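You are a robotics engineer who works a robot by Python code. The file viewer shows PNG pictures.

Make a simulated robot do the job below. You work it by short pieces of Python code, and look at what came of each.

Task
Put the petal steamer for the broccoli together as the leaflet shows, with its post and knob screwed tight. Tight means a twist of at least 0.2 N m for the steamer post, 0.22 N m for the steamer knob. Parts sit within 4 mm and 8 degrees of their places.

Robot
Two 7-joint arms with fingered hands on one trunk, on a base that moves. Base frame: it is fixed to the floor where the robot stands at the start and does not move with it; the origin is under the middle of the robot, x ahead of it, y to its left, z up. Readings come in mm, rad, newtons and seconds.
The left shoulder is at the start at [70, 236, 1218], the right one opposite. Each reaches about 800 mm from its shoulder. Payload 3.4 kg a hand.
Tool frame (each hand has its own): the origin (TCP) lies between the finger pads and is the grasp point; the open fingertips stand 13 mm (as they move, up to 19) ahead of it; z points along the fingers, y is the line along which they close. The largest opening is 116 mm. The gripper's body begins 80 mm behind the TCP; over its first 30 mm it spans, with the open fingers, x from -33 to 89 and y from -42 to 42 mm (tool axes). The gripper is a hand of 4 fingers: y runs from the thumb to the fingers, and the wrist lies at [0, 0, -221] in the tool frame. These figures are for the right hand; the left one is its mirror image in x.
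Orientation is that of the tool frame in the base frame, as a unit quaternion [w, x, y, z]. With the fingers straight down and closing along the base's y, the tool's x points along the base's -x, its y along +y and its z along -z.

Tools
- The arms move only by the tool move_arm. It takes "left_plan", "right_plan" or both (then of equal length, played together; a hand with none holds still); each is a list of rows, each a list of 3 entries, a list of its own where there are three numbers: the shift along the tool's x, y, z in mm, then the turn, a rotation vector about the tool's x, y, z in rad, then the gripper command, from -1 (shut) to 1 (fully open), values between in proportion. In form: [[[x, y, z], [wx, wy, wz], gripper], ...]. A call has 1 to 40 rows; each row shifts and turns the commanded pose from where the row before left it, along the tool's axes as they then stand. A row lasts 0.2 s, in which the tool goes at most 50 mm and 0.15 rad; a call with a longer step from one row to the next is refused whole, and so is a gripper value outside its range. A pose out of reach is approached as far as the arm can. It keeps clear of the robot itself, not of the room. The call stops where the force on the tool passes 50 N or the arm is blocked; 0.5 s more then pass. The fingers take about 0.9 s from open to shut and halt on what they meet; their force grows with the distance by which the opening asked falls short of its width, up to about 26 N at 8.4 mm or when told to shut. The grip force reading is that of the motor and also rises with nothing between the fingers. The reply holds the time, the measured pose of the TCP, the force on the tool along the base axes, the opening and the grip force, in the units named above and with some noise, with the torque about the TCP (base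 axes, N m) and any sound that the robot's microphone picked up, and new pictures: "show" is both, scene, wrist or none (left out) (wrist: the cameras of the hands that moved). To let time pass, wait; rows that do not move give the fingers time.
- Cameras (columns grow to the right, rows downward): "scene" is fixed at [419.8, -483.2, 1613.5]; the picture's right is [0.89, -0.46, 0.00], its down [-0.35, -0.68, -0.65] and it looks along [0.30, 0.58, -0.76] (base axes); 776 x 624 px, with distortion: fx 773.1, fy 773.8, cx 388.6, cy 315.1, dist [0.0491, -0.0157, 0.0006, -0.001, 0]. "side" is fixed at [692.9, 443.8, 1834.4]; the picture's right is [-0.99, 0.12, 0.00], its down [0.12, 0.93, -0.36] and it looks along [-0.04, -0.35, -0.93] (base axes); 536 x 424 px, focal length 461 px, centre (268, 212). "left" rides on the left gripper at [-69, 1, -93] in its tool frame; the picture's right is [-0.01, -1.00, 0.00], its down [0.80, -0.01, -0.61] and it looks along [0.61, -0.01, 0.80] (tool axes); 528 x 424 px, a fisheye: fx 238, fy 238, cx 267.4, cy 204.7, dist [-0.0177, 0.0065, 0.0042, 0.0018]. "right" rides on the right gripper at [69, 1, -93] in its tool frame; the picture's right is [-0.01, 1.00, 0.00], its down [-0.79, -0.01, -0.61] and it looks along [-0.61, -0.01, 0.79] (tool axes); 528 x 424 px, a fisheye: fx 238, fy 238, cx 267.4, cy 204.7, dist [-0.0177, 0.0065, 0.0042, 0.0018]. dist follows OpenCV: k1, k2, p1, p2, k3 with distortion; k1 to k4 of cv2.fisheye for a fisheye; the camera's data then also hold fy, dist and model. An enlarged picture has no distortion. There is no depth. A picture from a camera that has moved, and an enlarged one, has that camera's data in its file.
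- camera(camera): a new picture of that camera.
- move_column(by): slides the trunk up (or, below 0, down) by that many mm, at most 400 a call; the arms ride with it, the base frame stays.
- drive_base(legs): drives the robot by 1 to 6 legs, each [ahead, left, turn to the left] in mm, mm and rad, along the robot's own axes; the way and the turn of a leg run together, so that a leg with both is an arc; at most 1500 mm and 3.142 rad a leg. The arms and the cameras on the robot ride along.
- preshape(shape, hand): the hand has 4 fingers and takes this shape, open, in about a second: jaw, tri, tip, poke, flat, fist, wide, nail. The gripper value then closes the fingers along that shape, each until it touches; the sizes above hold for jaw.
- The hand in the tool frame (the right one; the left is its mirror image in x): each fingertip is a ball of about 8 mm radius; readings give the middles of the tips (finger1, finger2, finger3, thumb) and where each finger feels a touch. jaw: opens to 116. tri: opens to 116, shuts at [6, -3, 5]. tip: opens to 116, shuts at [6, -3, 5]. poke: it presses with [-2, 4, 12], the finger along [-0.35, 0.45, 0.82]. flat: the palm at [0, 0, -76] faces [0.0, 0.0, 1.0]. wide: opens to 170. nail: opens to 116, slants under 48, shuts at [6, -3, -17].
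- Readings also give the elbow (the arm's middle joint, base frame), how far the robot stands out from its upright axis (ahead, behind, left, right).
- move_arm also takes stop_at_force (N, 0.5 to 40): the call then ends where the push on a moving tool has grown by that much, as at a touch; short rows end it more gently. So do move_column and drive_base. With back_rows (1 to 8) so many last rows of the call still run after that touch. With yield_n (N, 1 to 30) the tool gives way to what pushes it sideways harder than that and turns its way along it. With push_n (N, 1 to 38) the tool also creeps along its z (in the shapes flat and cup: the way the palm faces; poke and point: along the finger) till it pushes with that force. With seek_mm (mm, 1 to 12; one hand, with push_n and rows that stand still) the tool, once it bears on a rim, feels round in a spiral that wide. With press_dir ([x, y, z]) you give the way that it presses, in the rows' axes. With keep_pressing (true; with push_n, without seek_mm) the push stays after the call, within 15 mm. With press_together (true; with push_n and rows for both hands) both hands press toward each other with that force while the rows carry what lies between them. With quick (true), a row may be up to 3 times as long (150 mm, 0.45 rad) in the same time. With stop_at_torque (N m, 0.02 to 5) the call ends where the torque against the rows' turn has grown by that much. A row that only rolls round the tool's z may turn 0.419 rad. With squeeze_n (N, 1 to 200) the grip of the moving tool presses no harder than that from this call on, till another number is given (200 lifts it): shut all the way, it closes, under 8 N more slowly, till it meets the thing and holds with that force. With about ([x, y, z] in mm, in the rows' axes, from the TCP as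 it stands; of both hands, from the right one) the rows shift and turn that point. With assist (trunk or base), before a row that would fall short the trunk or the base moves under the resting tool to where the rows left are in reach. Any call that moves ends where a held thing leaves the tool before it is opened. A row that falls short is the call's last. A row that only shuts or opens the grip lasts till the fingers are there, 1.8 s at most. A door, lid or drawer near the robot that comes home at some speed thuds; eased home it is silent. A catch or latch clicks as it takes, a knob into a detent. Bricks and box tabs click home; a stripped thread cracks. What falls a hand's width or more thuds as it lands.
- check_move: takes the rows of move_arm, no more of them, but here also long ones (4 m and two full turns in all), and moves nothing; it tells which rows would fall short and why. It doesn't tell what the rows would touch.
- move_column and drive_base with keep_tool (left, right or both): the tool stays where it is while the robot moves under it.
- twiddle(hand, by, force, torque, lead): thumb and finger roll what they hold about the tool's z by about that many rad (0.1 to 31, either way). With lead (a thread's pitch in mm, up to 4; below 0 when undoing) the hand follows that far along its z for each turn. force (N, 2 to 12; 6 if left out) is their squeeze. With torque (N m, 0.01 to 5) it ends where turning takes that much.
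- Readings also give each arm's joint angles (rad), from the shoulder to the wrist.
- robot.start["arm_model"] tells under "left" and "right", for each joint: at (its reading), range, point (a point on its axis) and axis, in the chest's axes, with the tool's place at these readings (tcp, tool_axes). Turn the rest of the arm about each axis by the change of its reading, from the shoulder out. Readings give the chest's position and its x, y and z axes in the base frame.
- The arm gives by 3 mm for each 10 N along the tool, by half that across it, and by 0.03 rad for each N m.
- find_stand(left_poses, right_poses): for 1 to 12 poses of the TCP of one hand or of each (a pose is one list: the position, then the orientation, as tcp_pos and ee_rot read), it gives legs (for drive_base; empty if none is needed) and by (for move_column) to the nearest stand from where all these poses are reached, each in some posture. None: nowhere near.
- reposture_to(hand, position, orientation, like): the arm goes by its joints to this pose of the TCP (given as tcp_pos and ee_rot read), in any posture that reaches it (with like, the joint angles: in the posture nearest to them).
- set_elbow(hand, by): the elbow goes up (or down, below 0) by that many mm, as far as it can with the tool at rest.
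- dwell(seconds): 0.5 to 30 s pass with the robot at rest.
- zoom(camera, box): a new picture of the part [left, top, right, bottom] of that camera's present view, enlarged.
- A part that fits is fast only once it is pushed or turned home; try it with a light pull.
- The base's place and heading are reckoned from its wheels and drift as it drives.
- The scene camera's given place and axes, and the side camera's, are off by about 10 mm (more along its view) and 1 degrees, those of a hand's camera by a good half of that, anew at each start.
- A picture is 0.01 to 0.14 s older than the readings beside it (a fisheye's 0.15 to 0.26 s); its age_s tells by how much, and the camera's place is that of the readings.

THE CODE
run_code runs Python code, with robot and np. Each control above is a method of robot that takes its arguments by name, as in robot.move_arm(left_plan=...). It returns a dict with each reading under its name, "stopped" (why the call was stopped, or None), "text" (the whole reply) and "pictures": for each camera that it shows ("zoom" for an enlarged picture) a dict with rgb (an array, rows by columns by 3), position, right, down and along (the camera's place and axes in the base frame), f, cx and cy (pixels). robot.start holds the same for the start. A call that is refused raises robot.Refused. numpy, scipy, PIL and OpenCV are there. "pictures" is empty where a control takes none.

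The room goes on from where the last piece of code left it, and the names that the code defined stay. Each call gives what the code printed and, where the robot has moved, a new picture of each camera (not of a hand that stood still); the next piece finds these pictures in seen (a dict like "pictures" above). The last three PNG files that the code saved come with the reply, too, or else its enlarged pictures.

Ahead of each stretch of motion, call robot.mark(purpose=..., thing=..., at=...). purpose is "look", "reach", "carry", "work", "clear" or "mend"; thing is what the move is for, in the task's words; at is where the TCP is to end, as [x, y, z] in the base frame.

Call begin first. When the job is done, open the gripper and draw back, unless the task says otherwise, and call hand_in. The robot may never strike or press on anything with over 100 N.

Request:
begin()

```text
The code runs in /workdir/runs/start0.
t: 0.0
left_tcp_pos: [554.8, 201.8, 1168.8]
left_ee_rot: [-0.001, 0.0, 1.0, 0.0]
left_contact_force: [-0.8, -1.1, 0.2]
left_ft_torque: [-0.03, 0.02, 0.01]
left_opening: 115.8
left_grasp_force: 0.0
left_shape: jaw
left_fingertips: [[-19.0, 66.1, 5.3], [18.9, 66.3, 5.4], [18.7, -66.1, 5.3], [-19.9, -66.2, 4.9]]
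left_joint angles: [1.71, 0.518, -1.21, 1.175, -1.627, 2.012, -0.904]
left_elbow: [317.1, 346.2, 1264.0]
right_tcp_pos: [389.6, -129.8, 1134.4]
right_ee_rot: [-0.001, 0.0, 1.0, -0.001]
right_contact_force: [0.1, 0.5, 0.8]
right_ft_torque: [0.01, -0.01, 0.01]
right_opening: 115.8
right_grasp_force: 0.1
right_shape: jaw
right_fingertips: [[18.8, 66.3, 5.3], [-19.5, 66.6, 5.1], [-19.3, -66.5, 4.7], [18.5, -65.6, 5.0]]
right_joint angles: [1.532, 0.684, -1.075, 1.998, 1.749, -2.011, -0.225]
right_elbow: [299.2, -392.7, 1223.5]
trunk travel left (down, up): [-725.0, 215.0]
robot x, y, heading: [1.0, -1.2, 0.004]
stands out: [651.0, 263.0, 422.0, 461.0]
chest position: [3.0, 0.3, 1218.5]
chest axes: [[1.0, 0.0, -0.0032], [0.0, 1.0, 0.0], [0.0032, 0.0, 1.0]]
at 0 s; pictures: scene, right, left, side
```

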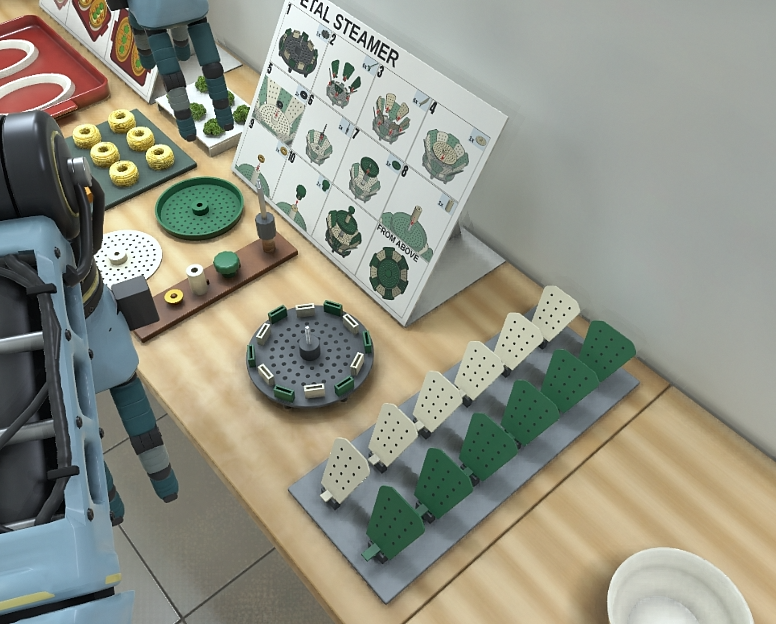

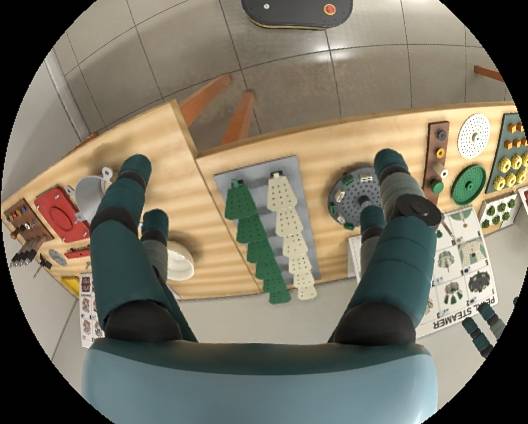

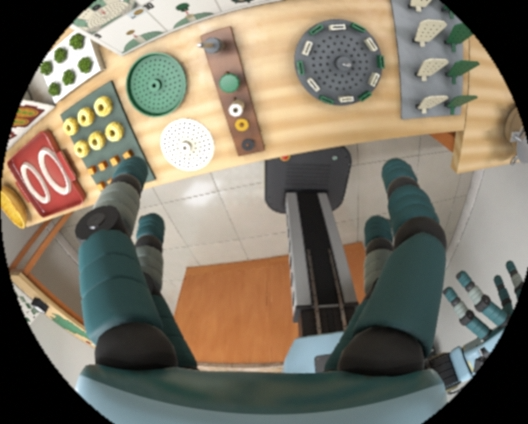

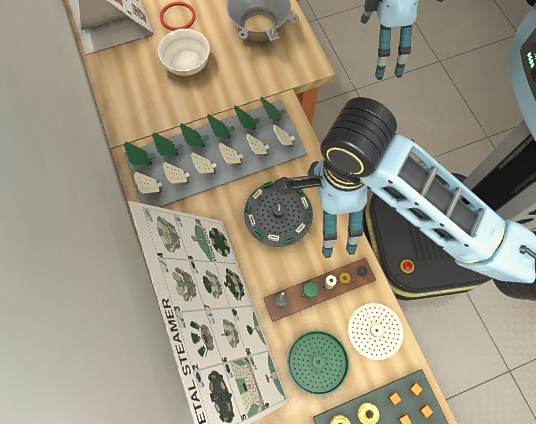

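```python
from PIL import Image
import cv2
def sv(name, rgb): Image.fromarray(rgb).save(name)
r=robot.zoom(camera="scene", box=[230,0,510,330])
print({k:(v if k!='rgb' else v.shape) for k,v in r['pictures']['zoom'].items()})
sv('z1.png', r['pictures']['zoom']['rgb'])
print(robot.start.keys())
print({k:{a:(b if a!='rgb' else b.shape) for a,b in v.items()} for k,v in robot.start['pictures'].items()})
print(robot.start['arm_model'])
```

```text
{'position': array([ 419.8, -483.2, 1613.5]), 'right': array([ 0.8891, -0.4577,  0.    ]), 'down': array([-0.3479, -0.6759, -0.6497]), 'along': array([ 0.2974,  0.5777, -0.7602]), 'f': 1483.7, 'cx': 423.3, 'cy': 599.9, 'age_s': 0.117, 'rgb': (628, 776, 3)}
dict_keys(['stopped', 'text', 't', 'left_tcp_pos', 'left_ee_rot', 'left_contact_force', 'left_ft_torque', 'left_opening', 'left_grasp_force', 'left_shape', 'left_fingertips', 'left_joint angles', 'left_elbow', 'right_tcp_pos', 'right_ee_rot', 'right_contact_force', 'right_ft_torque', 'right_opening', 'right_grasp_force', 'right_shape', 'right_fingertips', 'right_joint angles', 'right_elbow', 'trunk travel left (down, up)', 'robot x, y, heading', 'stands out', 'chest position', 'chest axes', 'pictures', 'arm_model'])
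{'scene': {'position': array([ 419.8, -483.2, 1613.5]), 'right': array([ 0.8891, -0.4577,  0.    ]), 'down': array([-0.3479, -0.6759, -0.6497]), 'along': array([ 0.2974,  0.5777, -0.7602]), 'f': 773.1, 'cx': 388.6, 'cy': 315.1, 'fy': 773.8, 'dist': array([ 0.0491, -0.0157,  0.0006, -0.001 ,  0.    ]), 'model': 'radial', 'age_s': 0.117, 'rgb': (624, 776, 3)}, 'right': {'position': array([ 322.9, -131.4, 1228. ]), 'right': array([ 8.9e-03,  1.0e+00, -9.0e-04]), 'down': array([ 0.7954, -0.0066,  0.606 ]), 'along': array([ 0.606 , -0.0061, -0.7955]), 'f': 238.0, 'cx': 267.4, 'cy': 204.7, 'fy': 238.0, 'dist': array([-0.0177,  0.0065,  0.0042,  0.0018]), 'model': 'fisheye', 'age_s': 0.19, 'rgb': (424, 528, 3)}, 'left': {'position': array([ 624.4,  201.7, 1260.1]), 'right': array([ 8.3e-03, -1.0e+00,  3.0e-04]), 'down': array([-0.7942, -0.0065,  0.6077]), 'along': array([-0.6077, -0.0053, -0.7942]), 'f': 238.0, 'cx': 267.4, 'cy': 204.7, 'fy': 238.0, 'dist': array([-0.0177,  0.0065,  0.0042,  0.0018]), 'model': 'fisheye', 'age_s': 0.228, 'rgb': (424, 528, 3)}, 'side': {'position': array([ 692.9,  443.8, 1834.4]), 'right': array([-0.9922,  0.1243,  0.    ]), 'down': array([ 0.1162,  0.927 , -0.3565]), 'along': array([-0.0443, -0.3537, -0.9343]), 'f': 461.0, 'cx': 268.0, 'cy': 212.0, 'age_s': 0.095, 'rgb': (424, 536, 3)}}
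{'left': {'at': [1.71077, 0.51801, -1.21021, 1.17426, -1.62577, 2.01219, -0.90478], 'range': [[-1.15192, 2.96706], [-0.40143, 2.56563], [-2.56563, 2.56563], [0.03491, 2.51327], [-2.86234, 2.86234], [-2.00713, 2.00713], [-3.00197, 3.00197]], 'point': [[66.1, 169.1, 0.3], [66.1, 236.0, 0.3], [136.7, 276.7, 10.5], [313.0, 348.1, 46.1], [400.1, 316.0, 86.6], [546.4, 200.7, 175.5], [546.7, 200.7, 120.5]], 'axis': [[0.0, -1.0, 0.0], [-0.1426, 0.0, 0.9898], [-0.8599, -0.4951, -0.1239], [0.3063, -0.3065, -0.9013], [-0.7087, 0.5586, -0.4308], [0.6177, 0.7864, 0.0035], [-0.0054, -0.0003, 1.0]], 'slides': [False, False, False, False, False, False, False], 'tcp': [547.5, 200.7, -45.9], 'tool_axes': [[-1.0, -0.0001, -0.0054], [-0.0001, 1.0, 0.0003], [0.0054, 0.0003, -1.0]]}, 'right': {'at': [1.53292, 0.68487, -1.07442, 1.99858, 1.74847, -2.01062, -0.22497], 'range': [[-1.15192, 2.96706], [-0.40143, 2.56563], [-2.56563, 2.56563], [0.03491, 2.51327], [-2.86234, 2.86234], [-2.00713, 2.00713], [-3.00197, 3.00197]], 'point': [[66.1, -169.2, 0.3], [66.1, -236.1, 0.3], [129.7, -288.0, -1.9], [294.3, -389.6, 6.0], [340.6, -312.4, 52.2], [381.9, -130.3, 140.3], [382.2, -130.3, 85.3]], 'axis': [[0.0, -1.0, 0.0], [-0.0346, 0.0, -0.9994], [0.7741, -0.6325, -0.0269], [-0.2706, -0.3689, 0.8892], [0.1997, 0.8821, 0.4267], [0.9747, -0.2232, 0.0053], [0.0054, -0.0002, -1.0]], 'slides': [False, False, False, False, False, False, False], 'tcp': [383.1, -130.4, -81.1], 'tool_axes': [[-1.0, 0.0002, -0.0054], [0.0002, 1.0, -0.0002], [0.0054, -0.0002, -1.0]]}}
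at 0 s; pictures: z1.png
```

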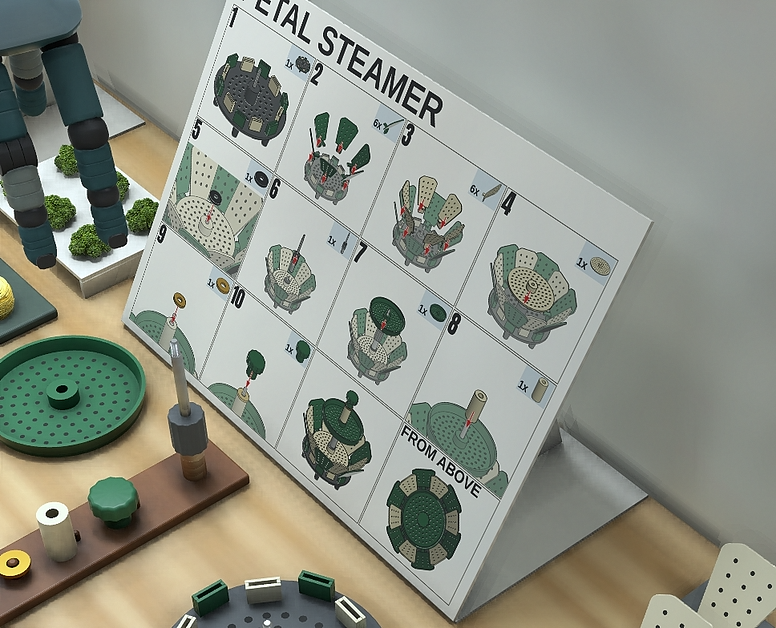

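```python
def Z(cam, box, name=None):
    r=robot.zoom(camera=cam, box=list(map(int,box)))
    p=r['pictures']['zoom']
    if name: sv(name,p['rgb'])
    return p
Z('scene',[260,0,390,115],'z1.png')
Z('scene',[360,60,500,195],'z2.png')
Z('scene',[235,70,365,190],'z3.png')
```

```text
at 0 s; pictures: z1.png, z2.png, z3.png
```

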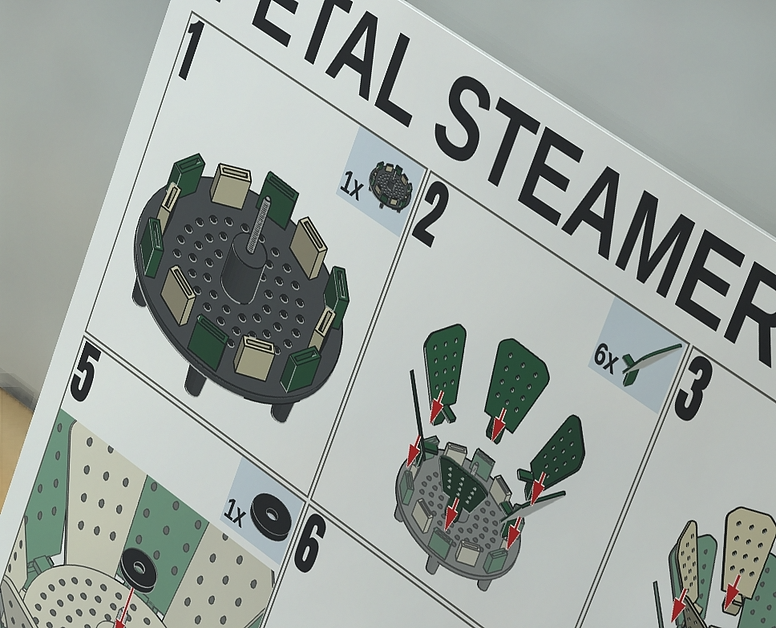

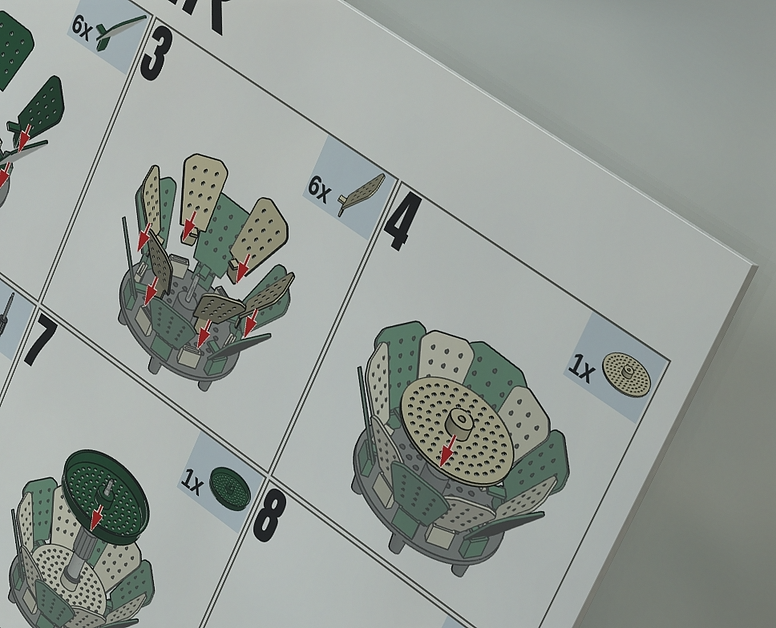

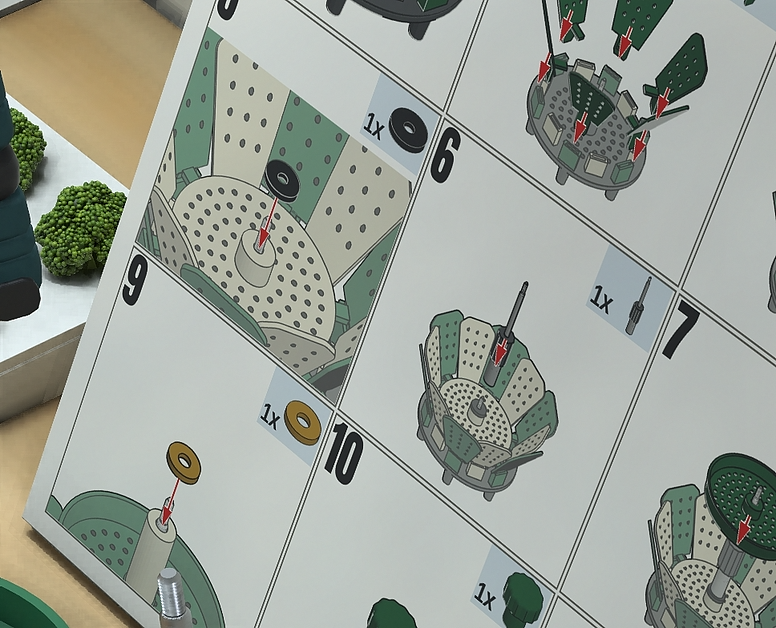

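```python
Z('scene',[330,135,470,265],'z1.png')
Z('scene',[225,140,355,250],'z2.png')
Z('scene',[300,190,440,320],'z3.png')
```

```text
at 0 s; pictures: z1.png, z2.png, z3.png
```

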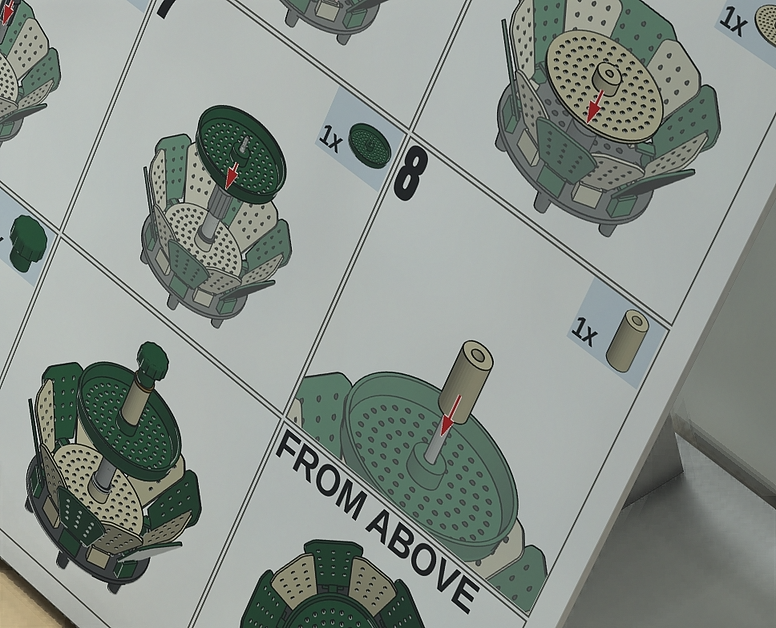

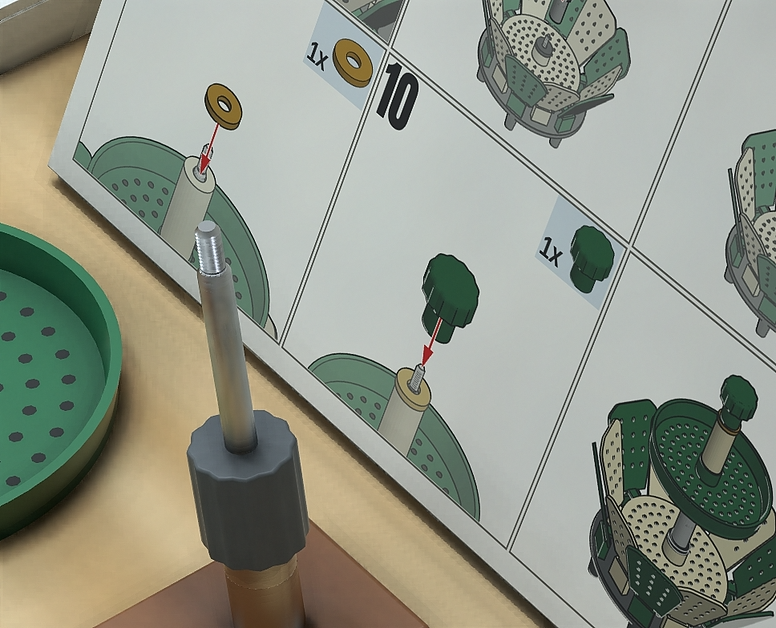

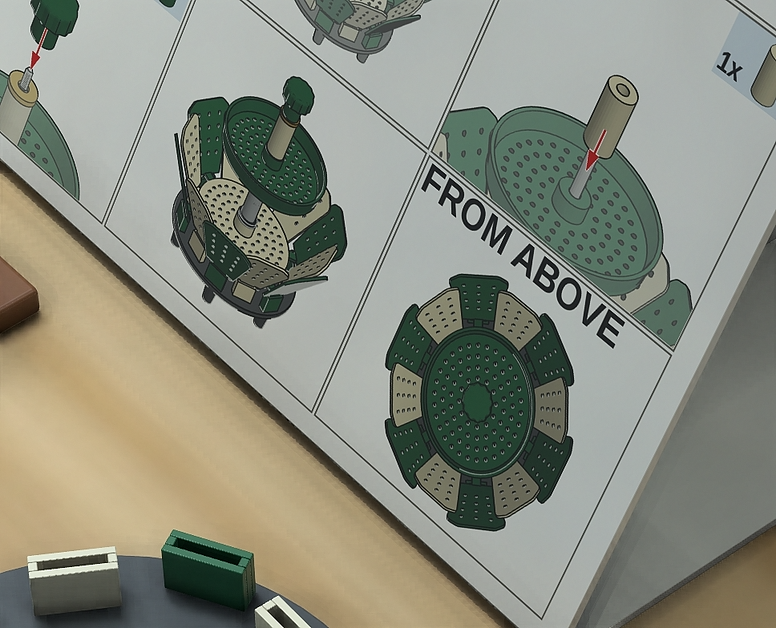

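```python
pb=Z('scene',[235,285,385,420],'z1.png')
pp=Z('scene',[300,420,460,580],'z2.png')
ps=Z('scene',[120,170,310,345],'z3.png')
```

```text
at 0 s; pictures: z1.png, z2.png, z3.png
```

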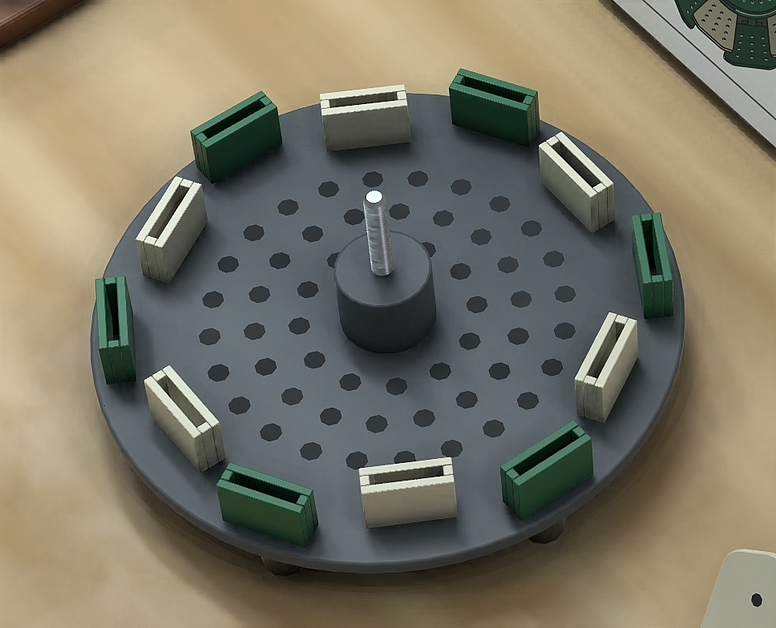

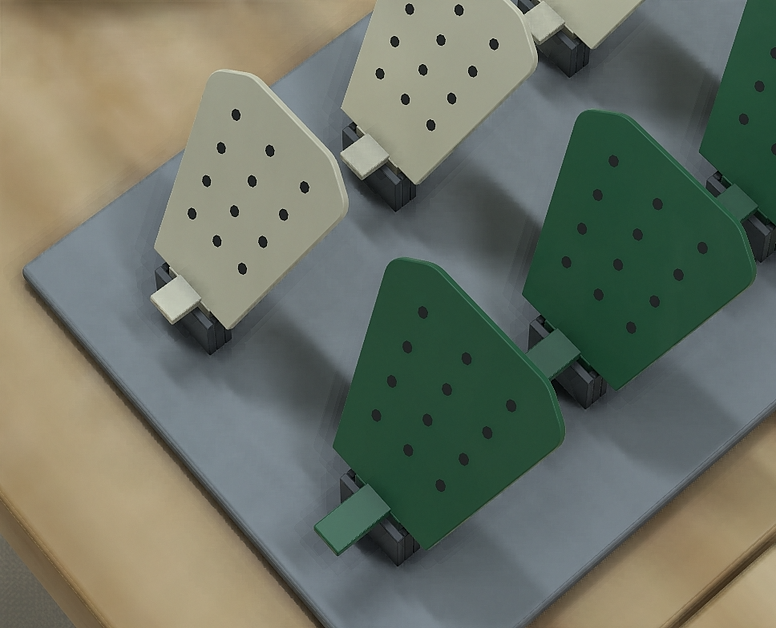

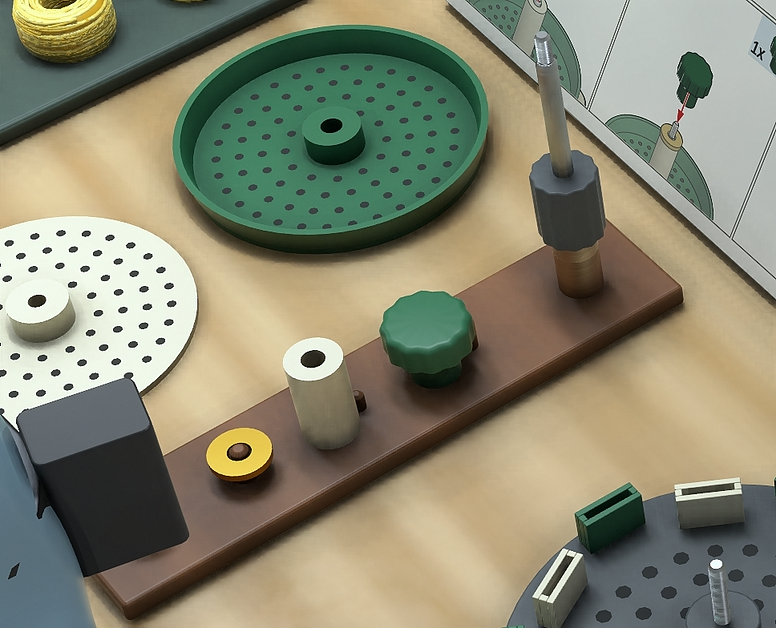

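```python
sb=Z('side',[235,170,325,260],'z1.png')
sp=Z('side',[115,85,315,215],'z2.png')
ss=Z('side',[255,250,415,400],'z3.png')
```

```text
at 0 s; pictures: z1.png, z2.png, z3.png
```

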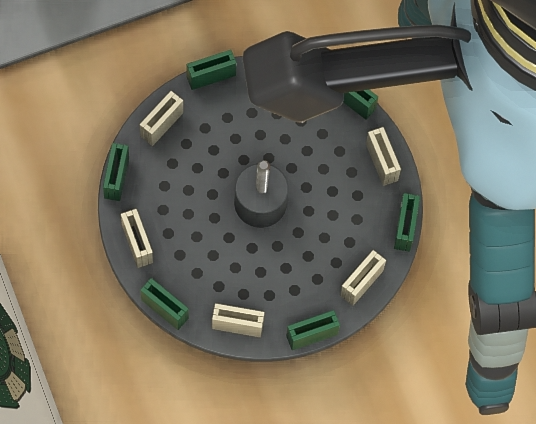

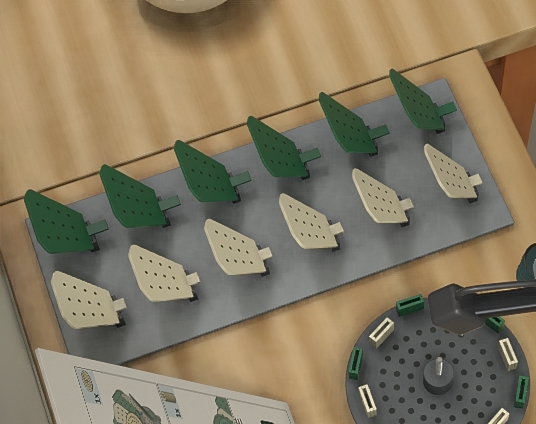

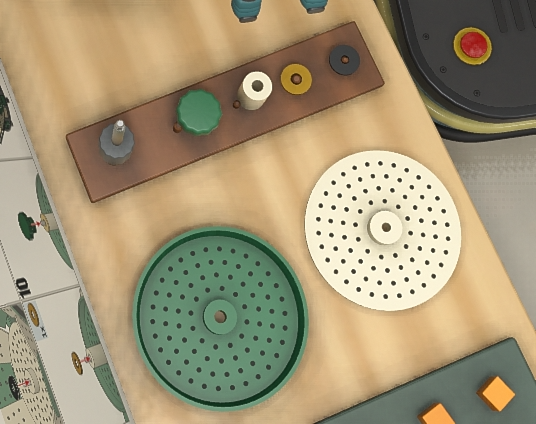

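```python
rp=Z('right',[200,150,330,310],'z1.png')
lp=Z('left',[385,0,495,125],'z2.png')
lb=Z('left',[285,10,395,115],'z3.png')
for p in (rp,lp,lb): print({k:(v if k!='rgb' else v.shape) for k,v in p.items()})
```

```text
{'position': array([ 322.9, -131.4, 1228. ]), 'right': array([ 8.9e-03,  1.0e+00, -9.0e-04]), 'down': array([ 0.7954, -0.0066,  0.606 ]), 'along': array([ 0.606 , -0.0061, -0.7955]), 'f': 721.4, 'cx': 272.3, 'cy': 173.9, 'age_s': 0.19, 'rgb': (528, 528, 3)}
{'position': array([ 624.4,  201.7, 1260.1]), 'right': array([ 8.3e-03, -1.0e+00,  3.0e-04]), 'down': array([-0.7942, -0.0065,  0.6077]), 'along': array([-0.6077, -0.0053, -0.7942]), 'f': 299.9, 'cx': -115.3, 'cy': 643.0, 'age_s': 0.228, 'rgb': (528, 528, 3)}
{'position': array([ 624.4,  201.7, 1260.1]), 'right': array([ 8.3e-03, -1.0e+00,  3.0e-04]), 'down': array([-0.7942, -0.0065,  0.6077]), 'along': array([-0.6077, -0.0053, -0.7942]), 'f': 614.3, 'cx': -13.3, 'cy': 772.2, 'age_s': 0.228, 'rgb': (528, 528, 3)}
at 0 s; pictures: z1.png, z2.png, z3.png
```

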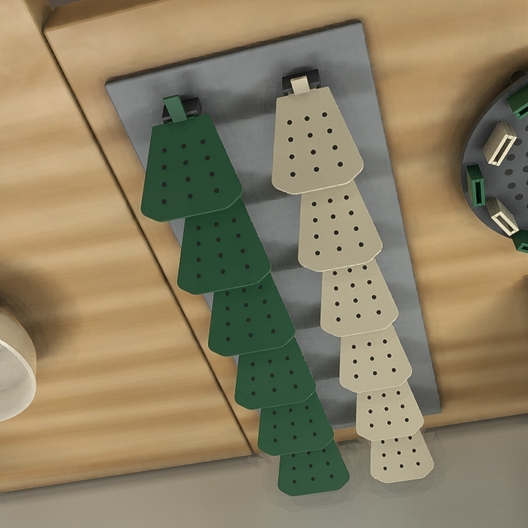

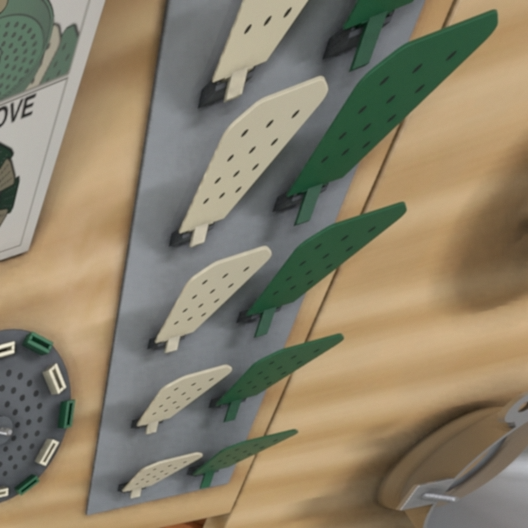

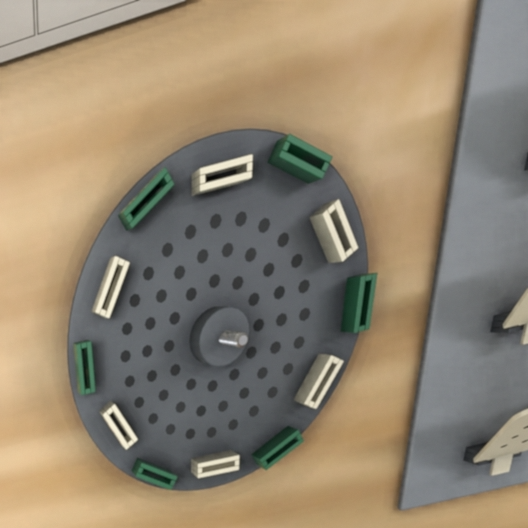

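```python
np.set_printoptions(precision=3, suppress=True, linewidth=160)
from scipy.spatial.transform import Rotation as Rot
from scipy.optimize import least_squares
def ray(p,uv):
    d=p['right']*(uv[0]-p['cx'])/p['f']+p['down']*(uv[1]-p['cy'])/p.get('fy',p['f'])+p['along']
    return np.array(p['position'],float), d/np.linalg.norm(d)
def tri(obs):
    A=np.zeros((3,3));b=np.zeros(3)
    R=[ray(p,uv) for p,uv in obs]
    for o,d in R:
        M=np.eye(3)-np.outer(d,d);A+=M;b+=M@o
    x=np.linalg.solve(A,b)
    return x,[round(float(np.linalg.norm(np.cross(x-o,d))),1) for o,d in R]
def onz(p,uv,z):
    o,d=ray(p,uv);return o+d*(z-o[2])/d[2]
print('stud top',tri([(pb,(373,197)),(sb,(264,165)),(lb,(243,340))]))
print('stud top',tri([(pb,(373,197)),(sb,(264,165))]))
print('rack corner',tri([(pp,(24,271)),(sp,(513,222)),(lp,(87,514)),(rp,(361,21))]))
print('post top',tri([(ps,(541,36)),(ss,(120,124))]))
print('sleeve top',tri([(ps,(313,358)),(ss,(258,85))]))
print('brass',tri([(ps,(239,450)),(ss,(296,79))]))
print('tray hub',tri([(ps,(331,126)),(ss,(220,316))]))
print('disc hub',tri([(ps,(37,300)),(ss,(386,227))]))
print('knob',tri([(ps,(426,320)),(ss,(199,111))]))
print('green petal holes',tri([(pp,(423,312)),(rp,(216,179))]),tri([(pp,(511,406)),(rp,(163,185))]),tri([(pp,(440,485)),(rp,(167,149))]))
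print(robot.start['text'])
```

```text
stud top (array([612.048,  80.727, 904.283]), [10.2, 10.9, 1.1])
stud top (array([612.571,  81.288, 903.594]), [10.6, 10.6])
rack corner (array([518.47 , -73.971, 829.958]), [13.3, 14.5, 0.3, 8.6])
post top (array([636.374, 285.3  , 967.72 ]), [8.9, 8.9])
sleeve top (array([525.49 , 253.382, 883.124]), [9.7, 9.7])
brass (array([490.937, 247.083, 856.906]), [10.4, 10.4])
tray hub (array([576.979, 409.463, 851.127]), [9.2, 9.2])
disc hub (array([444.786, 362.84 , 851.706]), [10.0, 10.0])
knob (array([570.657, 265.088, 871.557]), [9.6, 9.6])
green petal holes (array([ 583.028, -162.625,  899.462]), [6.5, 6.5]) (array([ 590.862, -194.262,  895.909]), [7.3, 7.3]) (array([ 572.316, -194.673,  879.405]), [3.0, 3.0])
t: 0.0
left_tcp_pos: [554.8, 201.8, 1168.8]
left_ee_rot: [-0.001, 0.0, 1.0, 0.0]
left_contact_force: [-0.8, -1.1, 0.2]
left_ft_torque: [-0.03, 0.02, 0.01]
left_opening: 115.8
left_grasp_force: 0.0
left_shape: jaw
left_fingertips: [[-19.0, 66.1, 5.3], [18.9, 66.3, 5.4], [18.7, -66.1, 5.3], [-19.9, -66.2, 4.9]]
left_joint angles: [1.71, 0.518, -1.21, 1.175, -1.627, 2.012, -0.904]
left_elbow: [317.1, 346.2, 1264.0]
right_tcp_pos: [389.6, -129.8, 1134.4]
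right_ee_rot: [-0.001, 0.0, 1.0, -0.001]
right_contact_force: [0.1, 0.5, 0.8]
right_ft_torque: [0.01, -0.01, 0.01]
right_opening: 115.8
right_grasp_force: 0.1
right_shape: jaw
right_fingertips: [[18.8, 66.3, 5.3], [-19.5, 66.6, 5.1], [-19.3, -66.5, 4.7], [18.5, -65.6, 5.0]]
right_joint angles: [1.532, 0.684, -1.075, 1.998, 1.749, -2.011, -0.225]
right_elbow: [299.2, -392.7, 1223.5]
trunk travel left (down, up): [-725.0, 215.0]
robot x, y, heading: [1.0, -1.2, 0.004]
stands out: [651.0, 263.0, 422.0, 461.0]
chest position: [3.0, 0.3, 1218.5]
chest axes: [[1.0, 0.0, -0.0032], [0.0, 1.0, 0.0], [0.0032, 0.0, 1.0]]
at 0 s; pictures: none, as the robot has not moved
```

```python
import time, pickle
RAW={k:robot.start['pictures'][k] for k in ('scene','side','left','right')}
def Rcam(p):
    M=np.array([p['right'],p['down'],p['along']],float).T
    U,_,Vt=np.linalg.svd(M); return U@Vt
# corrections in each camera's own frame: rotvec(3), shift(3)
CORR={k:np.zeros(6) for k in RAW}
def campose(p,cam,c=None):
    c=CORR[cam] if c is None else c
    R=Rcam(p); return R@Rot.from_rotvec(c[:3]).as_matrix(), np.array(p['position'],float)+R@c[3:]
def proj(p,X,cam=None,c=None):
    cam=cam or p['cam']
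    R,t=campose(p,cam,c); Y=(np.atleast_2d(X)-t)@R
    x=Y[:,0]/Y[:,2]; y=Y[:,1]/Y[:,2]
    m=p.get('model')
    if m=='fisheye':
        rr=np.hypot(Y[:,0],Y[:,1]); th=np.arctan2(rr,Y[:,2]); k=p['dist']
        td=th*(1+k[0]*th**2+k[1]*th**4+k[2]*th**6+k[3]*th**8); x=Y[:,0]/np.maximum(rr,1e-9)*td; y=Y[:,1]/np.maximum(rr,1e-9)*td
    elif m=='radial':
        k=p['dist']; r2=x*x+y*y; s=1+k[0]*r2+k[1]*r2**2+k[4]*r2**3
        x,y=x*s+2*k[2]*x*y+k[3]*(r2+2*x*x), y*s+k[2]*(r2+2*y*y)+2*k[3]*x*y
    return np.c_[p['f']*x+p['cx'],p.get('fy',p['f'])*y+p['cy']]
def ray(p,uv):
    R,t=campose(p,p['cam'])
    d=R@np.array([(uv[0]-p['cx'])/p['f'],(uv[1]-p['cy'])/p['f'],1.0]); return t,d/np.linalg.norm(d)
for p,c in ((pb,'scene'),(pp,'scene'),(ps,'scene'),(sb,'side'),(sp,'side'),(ss,'side'),(rp,'right'),(lp,'left'),(lb,'left')): p['cam']=c
for k in RAW: RAW[k]['cam']=k
def Z(cam, box, name=None):
    r=robot.zoom(camera=cam, box=[int(round(b)) for b in box])
    p=r['pictures']['zoom']; p['cam']=cam
    if name: sv(name,p['rgb'])
    return p
def ZA(cam,X,rad,name=None,raw=None):
    raw=raw or RAW[cam]
    X=np.array(X,float)
    P=X+rad*np.array([[1,0,0],[-1,0,0],[0,1,0],[0,-1,0],[0,0,1],[0,0,-1],[.7,.7,0],[-.7,.7,0],[.7,-.7,0],[-.7,-.7,0]])
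    uv=proj(raw,P,cam); H,W=raw['rgb'].shape[:2]
    lo=np.maximum(uv.min(0),0); hi=np.minimum(uv.max(0),[W,H])
    return Z(cam,[lo[0],lo[1],hi[0],hi[1]],name)
rb=Z('right',[322,160,402,240],'z1.png')
ls=Z('left',[190,20,280,160],'z2.png')
rs=Z('right',[415,105,500,215],'z3.png')
for p in (rb,ls,rs): print({k:(v if k!='rgb' else v.shape) for k,v in p.items()})
```

```text
{'position': array([ 322.9, -131.4, 1228. ]), 'right': array([ 0.009,  1.   , -0.001]), 'down': array([ 0.795, -0.007,  0.606]), 'along': array([ 0.606, -0.006, -0.795]), 'f': 1273.3, 'cx': -297.6, 'cy': 293.1, 'age_s': 0.19, 'rgb': (528, 528, 3), 'cam': 'right'}
{'position': array([ 624.4,  201.7, 1260.1]), 'right': array([ 0.008, -1.   ,  0.   ]), 'down': array([-0.794, -0.006,  0.608]), 'along': array([-0.608, -0.005, -0.794]), 'f': 617.9, 'cx': 378.1, 'cy': 645.5, 'age_s': 0.228, 'rgb': (528, 528, 3), 'cam': 'left'}
{'position': array([ 322.9, -131.4, 1228. ]), 'right': array([ 0.009,  1.   , -0.001]), 'down': array([ 0.795, -0.007,  0.606]), 'along': array([ 0.606, -0.006, -0.795]), 'f': 559.5, 'cx': -403.0, 'cy': 444.6, 'age_s': 0.19, 'rgb': (528, 528, 3), 'cam': 'right'}
at 0 s; pictures: z1.png, z2.png, z3.png
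```

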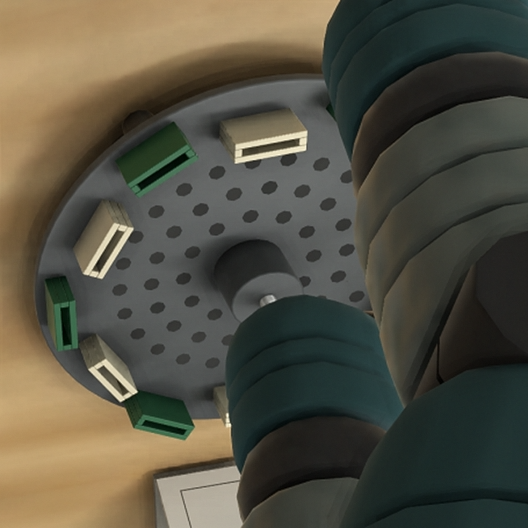

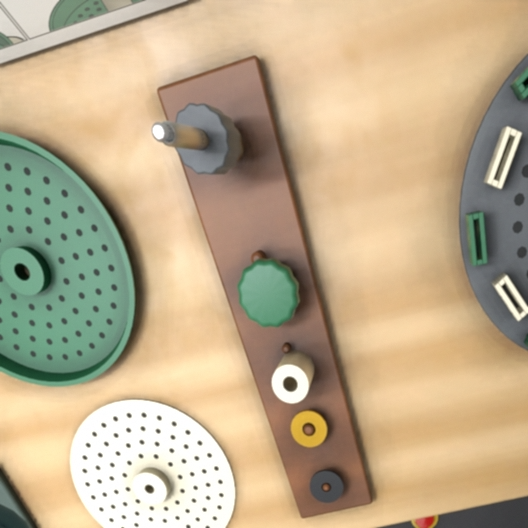

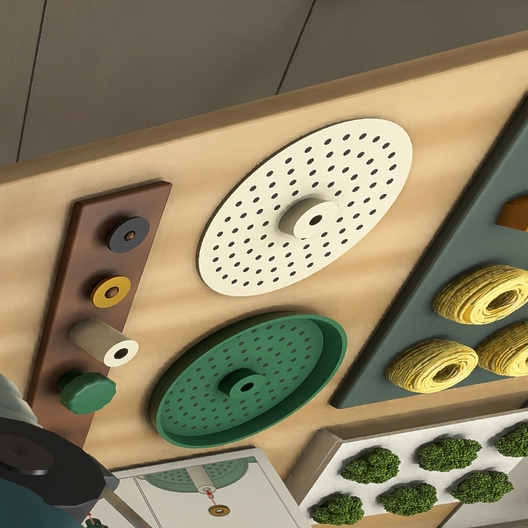

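```python
PTS={
'stud':[(pb,(373.5,197)),(sb,(264,165)),(lb,(243,340))],
'rackc':[(pp,(23,271)),(sp,(513,222)),(lp,(87,514)),(rp,(361,21))],
'post':[(ps,(541,36)),(ss,(120,124)),(ls,(159,131))],
'sleeve':[(ps,(313,358)),(ss,(258,85)),(ls,(290,384)),(rs,(121,354))],
'brass':[(ps,(239,449)),(ss,(296,79)),(ls,(309,430)),(rs,(113,293))],
'black':[(ss,(345,60)),(ls,(326,488)),(rs,(131,236))],
'tray':[(ps,(331,126)),(ss,(220,316)),(ls,(22,271)),(rs,(247,387))],
'disc':[(ps,(37,300)),(ss,(386,227)),(ls,(149,489)),(rs,(316,220))],
'knob':[(ps,(426,320)),(ss,(199,111)),(ls,(268,293))],
'gh1':[(pp,(423,312)),(rp,(216,179))],
'gh2':[(pp,(511,406)),(rp,(164,185))],
'rackc2':[(sp,(443,79)),(rp,(106,82))],
}
CAMS=['scene','side','left','right']
SIG={'scene':np.array([.012,.012,.012,7,7,12]),'side':np.array([.012,.012,.012,7,7,12]),'left':np.array([.006]*3+[4,4,6]),'right':np.array([.006]*3+[4,4,6])}
def BA(PTS,sp_=1.0):
    names=list(PTS)
    X0=np.array([tri(PTS[n])[0] for n in names])
    def res(v):
        C={c:v[6*i:6*i+6] for i,c in enumerate(CAMS)}; X=v[24:].reshape(-1,3)
        r=[C[c]/SIG[c] for c in CAMS]
        for n,x in zip(names,X):
            for p,uv in PTS[n]: r.append((proj(p,x,c=C[p['cam']])[0]-uv)/sp_)
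        return np.concatenate(r)
    s=least_squares(res,np.r_[np.concatenate([CORR[c] for c in CAMS]),X0.ravel()],loss='soft_l1',x_scale='jac')
    for i,c in enumerate(CAMS): CORR[c]=s.x[6*i:6*i+6]; print(c,CORR[c])
    for n in names: print(n,*tri(PTS[n]))
BA(PTS)
```

```text
scene [-0.005  0.004 -0.006  5.957  6.314 -5.239]
side [-0.     0.013  0.008  1.118  0.831 -2.188]
left [ 0.    -0.001 -0.002  1.384 -0.158  5.518]
right [-0.002 -0.001 -0.001  4.406  1.884 -3.047]
stud [607.78   75.962 890.186] [0.0, 0.1, 0.1]
rackc [515.113 -75.975 823.869] [1.8, 0.2, 0.3, 1.7]
post [633.04  283.303 953.452] [0.1, 0.2, 0.1]
sleeve [520.359 252.246 866.982] [0.4, 0.5, 0.4, 0.5]
brass [484.898 245.923 840.658] [0.3, 0.3, 0.4, 0.3]
black [444.192 236.25  840.749] [0.3, 0.4, 0.4]
tray [572.841 411.021 831.664] [0.6, 0.5, 0.4, 1.0]
disc [437.949 364.924 832.065] [0.4, 0.3, 0.1, 0.5]
knob [566.158 263.255 855.114] [0.1, 0.4, 0.4]
gh1 [ 595.542 -164.7    879.43 ] [0.1, 0.1]
gh2 [ 603.769 -197.518  875.907] [1.1, 1.1]
rackc2 [ 556.993 -236.92   826.206] [0.1, 0.1]
at 0 s; pictures: none, as the robot has not moved
```

```python
def blobs(p,dia_px,thr=0.25,show=None):
    g=p['rgb'].astype(np.float32).mean(2); g=cv2.GaussianBlur(g,(0,0),0.8)
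    k=int(dia_px*1.8)|1
    bg=cv2.morphologyEx(g,cv2.MORPH_CLOSE,cv2.getStructuringElement(cv2.MORPH_ELLIPSE,(k,k)))
    d=(bg-g)/np.maximum(bg,1)
    n,lab,st,ce=cv2.connectedComponentsWithStats((d>thr).astype(np.uint8))
    out=[]; H,W=g.shape
    for i in range(1,n):
        a=st[i,4]
        if a<max(5,0.1*dia_px**2) or a>1.6*dia_px**2: continue
        x,y,w,h=st[i,:4]
        if x<3 or y<3 or x+w>W-3 or y+h>H-3: continue
        ys,xs=np.nonzero(lab==i); C=np.cov(np.c_[xs,ys].T)+np.eye(2)/12; ev=np.linalg.eigvalsh(C)
        if not 0.9<a/(4*np.pi*np.sqrt(ev[0]*ev[1]))<1.1 or ev[1]/ev[0]>12: continue
        m=cv2.dilate((lab==i).astype(np.uint8),np.ones((3,3),np.uint8))>0
        w_=np.clip(d*m-thr*0.4,0,None); ys,xs=np.nonzero(m)
        out.append([(xs*w_[ys,xs]).sum()/w_.sum(),(ys*w_[ys,xs]).sum()/w_.sum()])
    out=np.array(out).reshape(-1,2)
    if show:
        im=p['rgb'].copy()
        for u in out: cv2.circle(im,(int(round(u[0])),int(round(u[1]))),2,(255,0,0),-1)
        sv(show,im)
    return out
def pxmm(p,X):
    R,t=campose(p,p['cam']); return p['f']/((np.array(X)-t)@R[:,2])
U=np.array([0.968,0.251,0]); V=np.array([-0.251,0.968,0])
for i,(c) in enumerate([(441,113),(372,138),(303,160),(233,185),(163,210),(91,234)]): print(onz(sp,c,838))
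for i,(c) in enumerate([(466,187),(398,212),(328,236),(257,262),(186,287),(113,311)]): print(onz(sp,c,838))
for p,n in ((pb,'z1.png'),(sb,'z2.png'),(lb,'z3.png')):
    b=blobs(p,5.5*pxmm(p,[608,76,850]),0.15,n); print(len(b))
print(tri([(pb,(373,179)),(lb,(148,273))]))
```

```text
[ 565.901 -191.732  838.   ]
[ 633.743 -173.183  838.   ]
[ 700.049 -158.132  838.   ]
[ 766.498 -140.305  838.   ]
[ 831.789 -122.788  838.   ]
[ 897.693 -106.824  838.   ]
[ 554.587 -110.248  838.   ]
[620.003 -92.733 838.   ]
[685.968 -76.761 838.   ]
[751.914 -59.188 838.   ]
[816.626 -42.902 838.   ]
[881.94  -28.088 838.   ]
53
51
52
(array([628.363, 118.341, 842.709]), [5.9, 5.9])
at 0 s; pictures: z1.png, z2.png, z3.png
```

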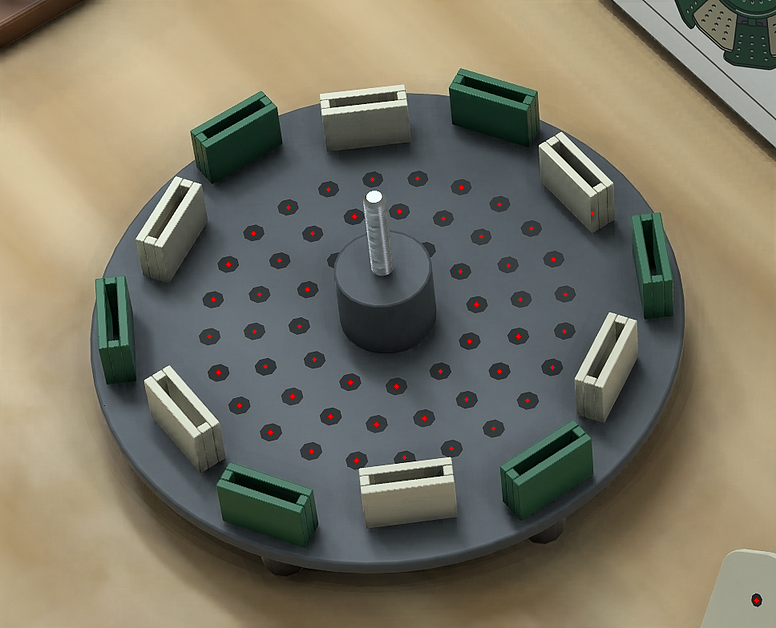

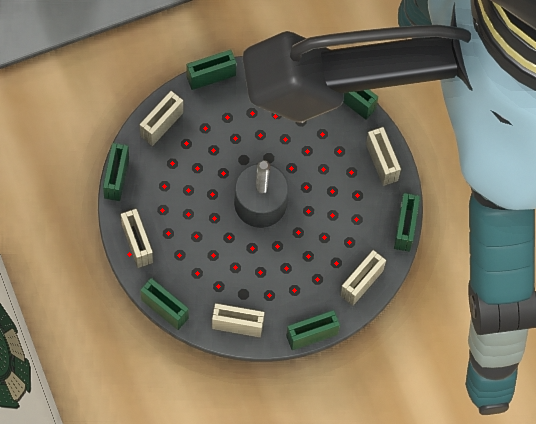

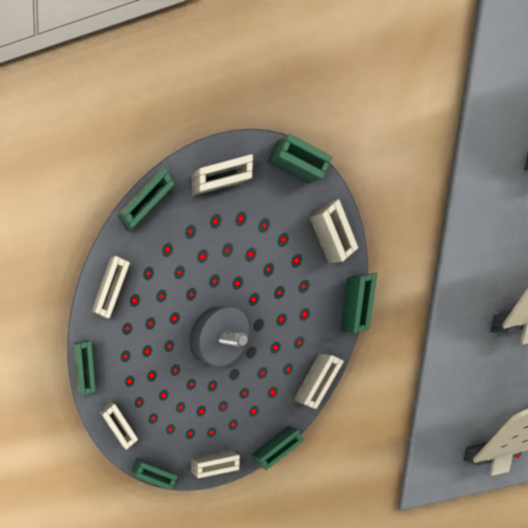

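```python
from scipy.spatial import cKDTree
def onplane(p,uvs,P0,n):
    out=[]
    for uv in uvs:
        o,d=ray(p,uv); out.append(o+d*((P0-o)@n)/(d@n))
    return np.array(out).reshape(-1,3)
EZ=np.array([0,0,1.])
def bestz(views,zs,C,rad):
    best=[]
    for z in zs:
        Q=[onplane(p,b,np.array([0,0,z]),EZ) for p,b in views]
        Q=[q[np.hypot(*(q[:,:2]-C[:2]).T)<rad] for q in Q]
        T=cKDTree(Q[0]); best.append(np.mean([np.median(T.query(q)[0]) for q in Q[1:]]))
    i=int(np.argmin(best)); return zs[i],best[i]
GR={}
C=np.array([608,76,850.]); 
vb=[(p,blobs(p,5.5*pxmm(p,C),0.15)) for p in (pb,sb,lb,rb)]
print(bestz(vb,np.arange(825,860,.5),C,52))
C=np.array([438,365,822.]); vd=[ZA(c,C,60) for c in ('side','left','right','scene')]; vd=[(p,blobs(p,4*pxmm(p,C),0.25)) for p in vd]
print(bestz(vd,np.arange(810,835,.5),C,56),[len(b) for p,b in vd])
C=np.array([573,411,822.]); vt=[ZA(c,C,65) for c in ('side','left','right','scene')]; vt=[(p,blobs(p,4*pxmm(p,C),0.15)) for p in vt]
print(bestz(vt,np.arange(810,835,.5),C,52),[len(b) for p,b in vt])
PV={}
for col,P0 in (('g',np.array([565.9,-191.7,838])),('c',np.array([554.6,-110.2,838]))):
    for i in range(6):
        C=P0+U*(68*i+22)+[0,0,38]
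        vs=[]
        for c in ('scene','side','right','left'):
            try:
                p=ZA(c,C,50); vs.append((p,blobs(p,3.6*pxmm(p,C),0.15)))
            except Exception as e: print(col,i,c,str(e)[:80])
        PV[col,i]=vs; print(col,i,[len(b) for p,b in vs])
def mont(ims,w=388,n=4):
    ims=[cv2.resize(im,(w,int(w*im.shape[0]/im.shape[1])),interpolation=cv2.INTER_AREA) for im in ims]
    h=max(i.shape[0] for i in ims); ims=[np.pad(i,((0,h-i.shape[0]),(0,0),(0,0))) for i in ims]
    while len(ims)%n: ims.append(np.zeros_like(ims[0]))
    return np.vstack([np.hstack(ims[i:i+n]) for i in range(0,len(ims),n)])
def mk(p,b,col=(255,0,0),r=2):
    im=p['rgb'].copy() if isinstance(p,dict) else p
    for u in b: cv2.circle(im,(int(round(u[0]*16)),int(round(u[1]*16))),r*16,col,-1,cv2.LINE_AA,4)
    return im
sv('z1.png',mont([mk(p,b) for p,b in PV['g',0]],600,2))
sv('z2.png',mont([mk(p,b) for p,b in PV['c',0]],600,2))
```

```text
(np.float64(840.0), np.float64(1.2923792805744643))
(np.float64(821.0), np.float64(0.4318736960218558)) [84, 84, 81, 58]
(np.float64(821.0), np.float64(0.8326586956367236)) [87, 84, 77, 82]
g 0 [17, 13, 19, 3]
g 1 [19, 15, 35, 12]
g 2 [19, 16, 37, 28]
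g 3 [18, 14, 44, 10]
g 4 left -12 is not a number from 0 to 424
g 4 [19, 15, 42]
g 5 left -48 is not a number from 0 to 424
g 5 [16, 14, 40]
c 0 [19, 16, 23, 5]
c 1 [18, 17, 39, 22]
c 2 [19, 17, 41, 23]
c 3 [18, 17, 47, 34]
c 4 left -22 is not a number from 0 to 424
c 4 [19, 18, 36]
c 5 left -59 is not a number from 0 to 424
c 5 [13, 13, 28]
at 0 s; pictures: z1.png, z2.png
```

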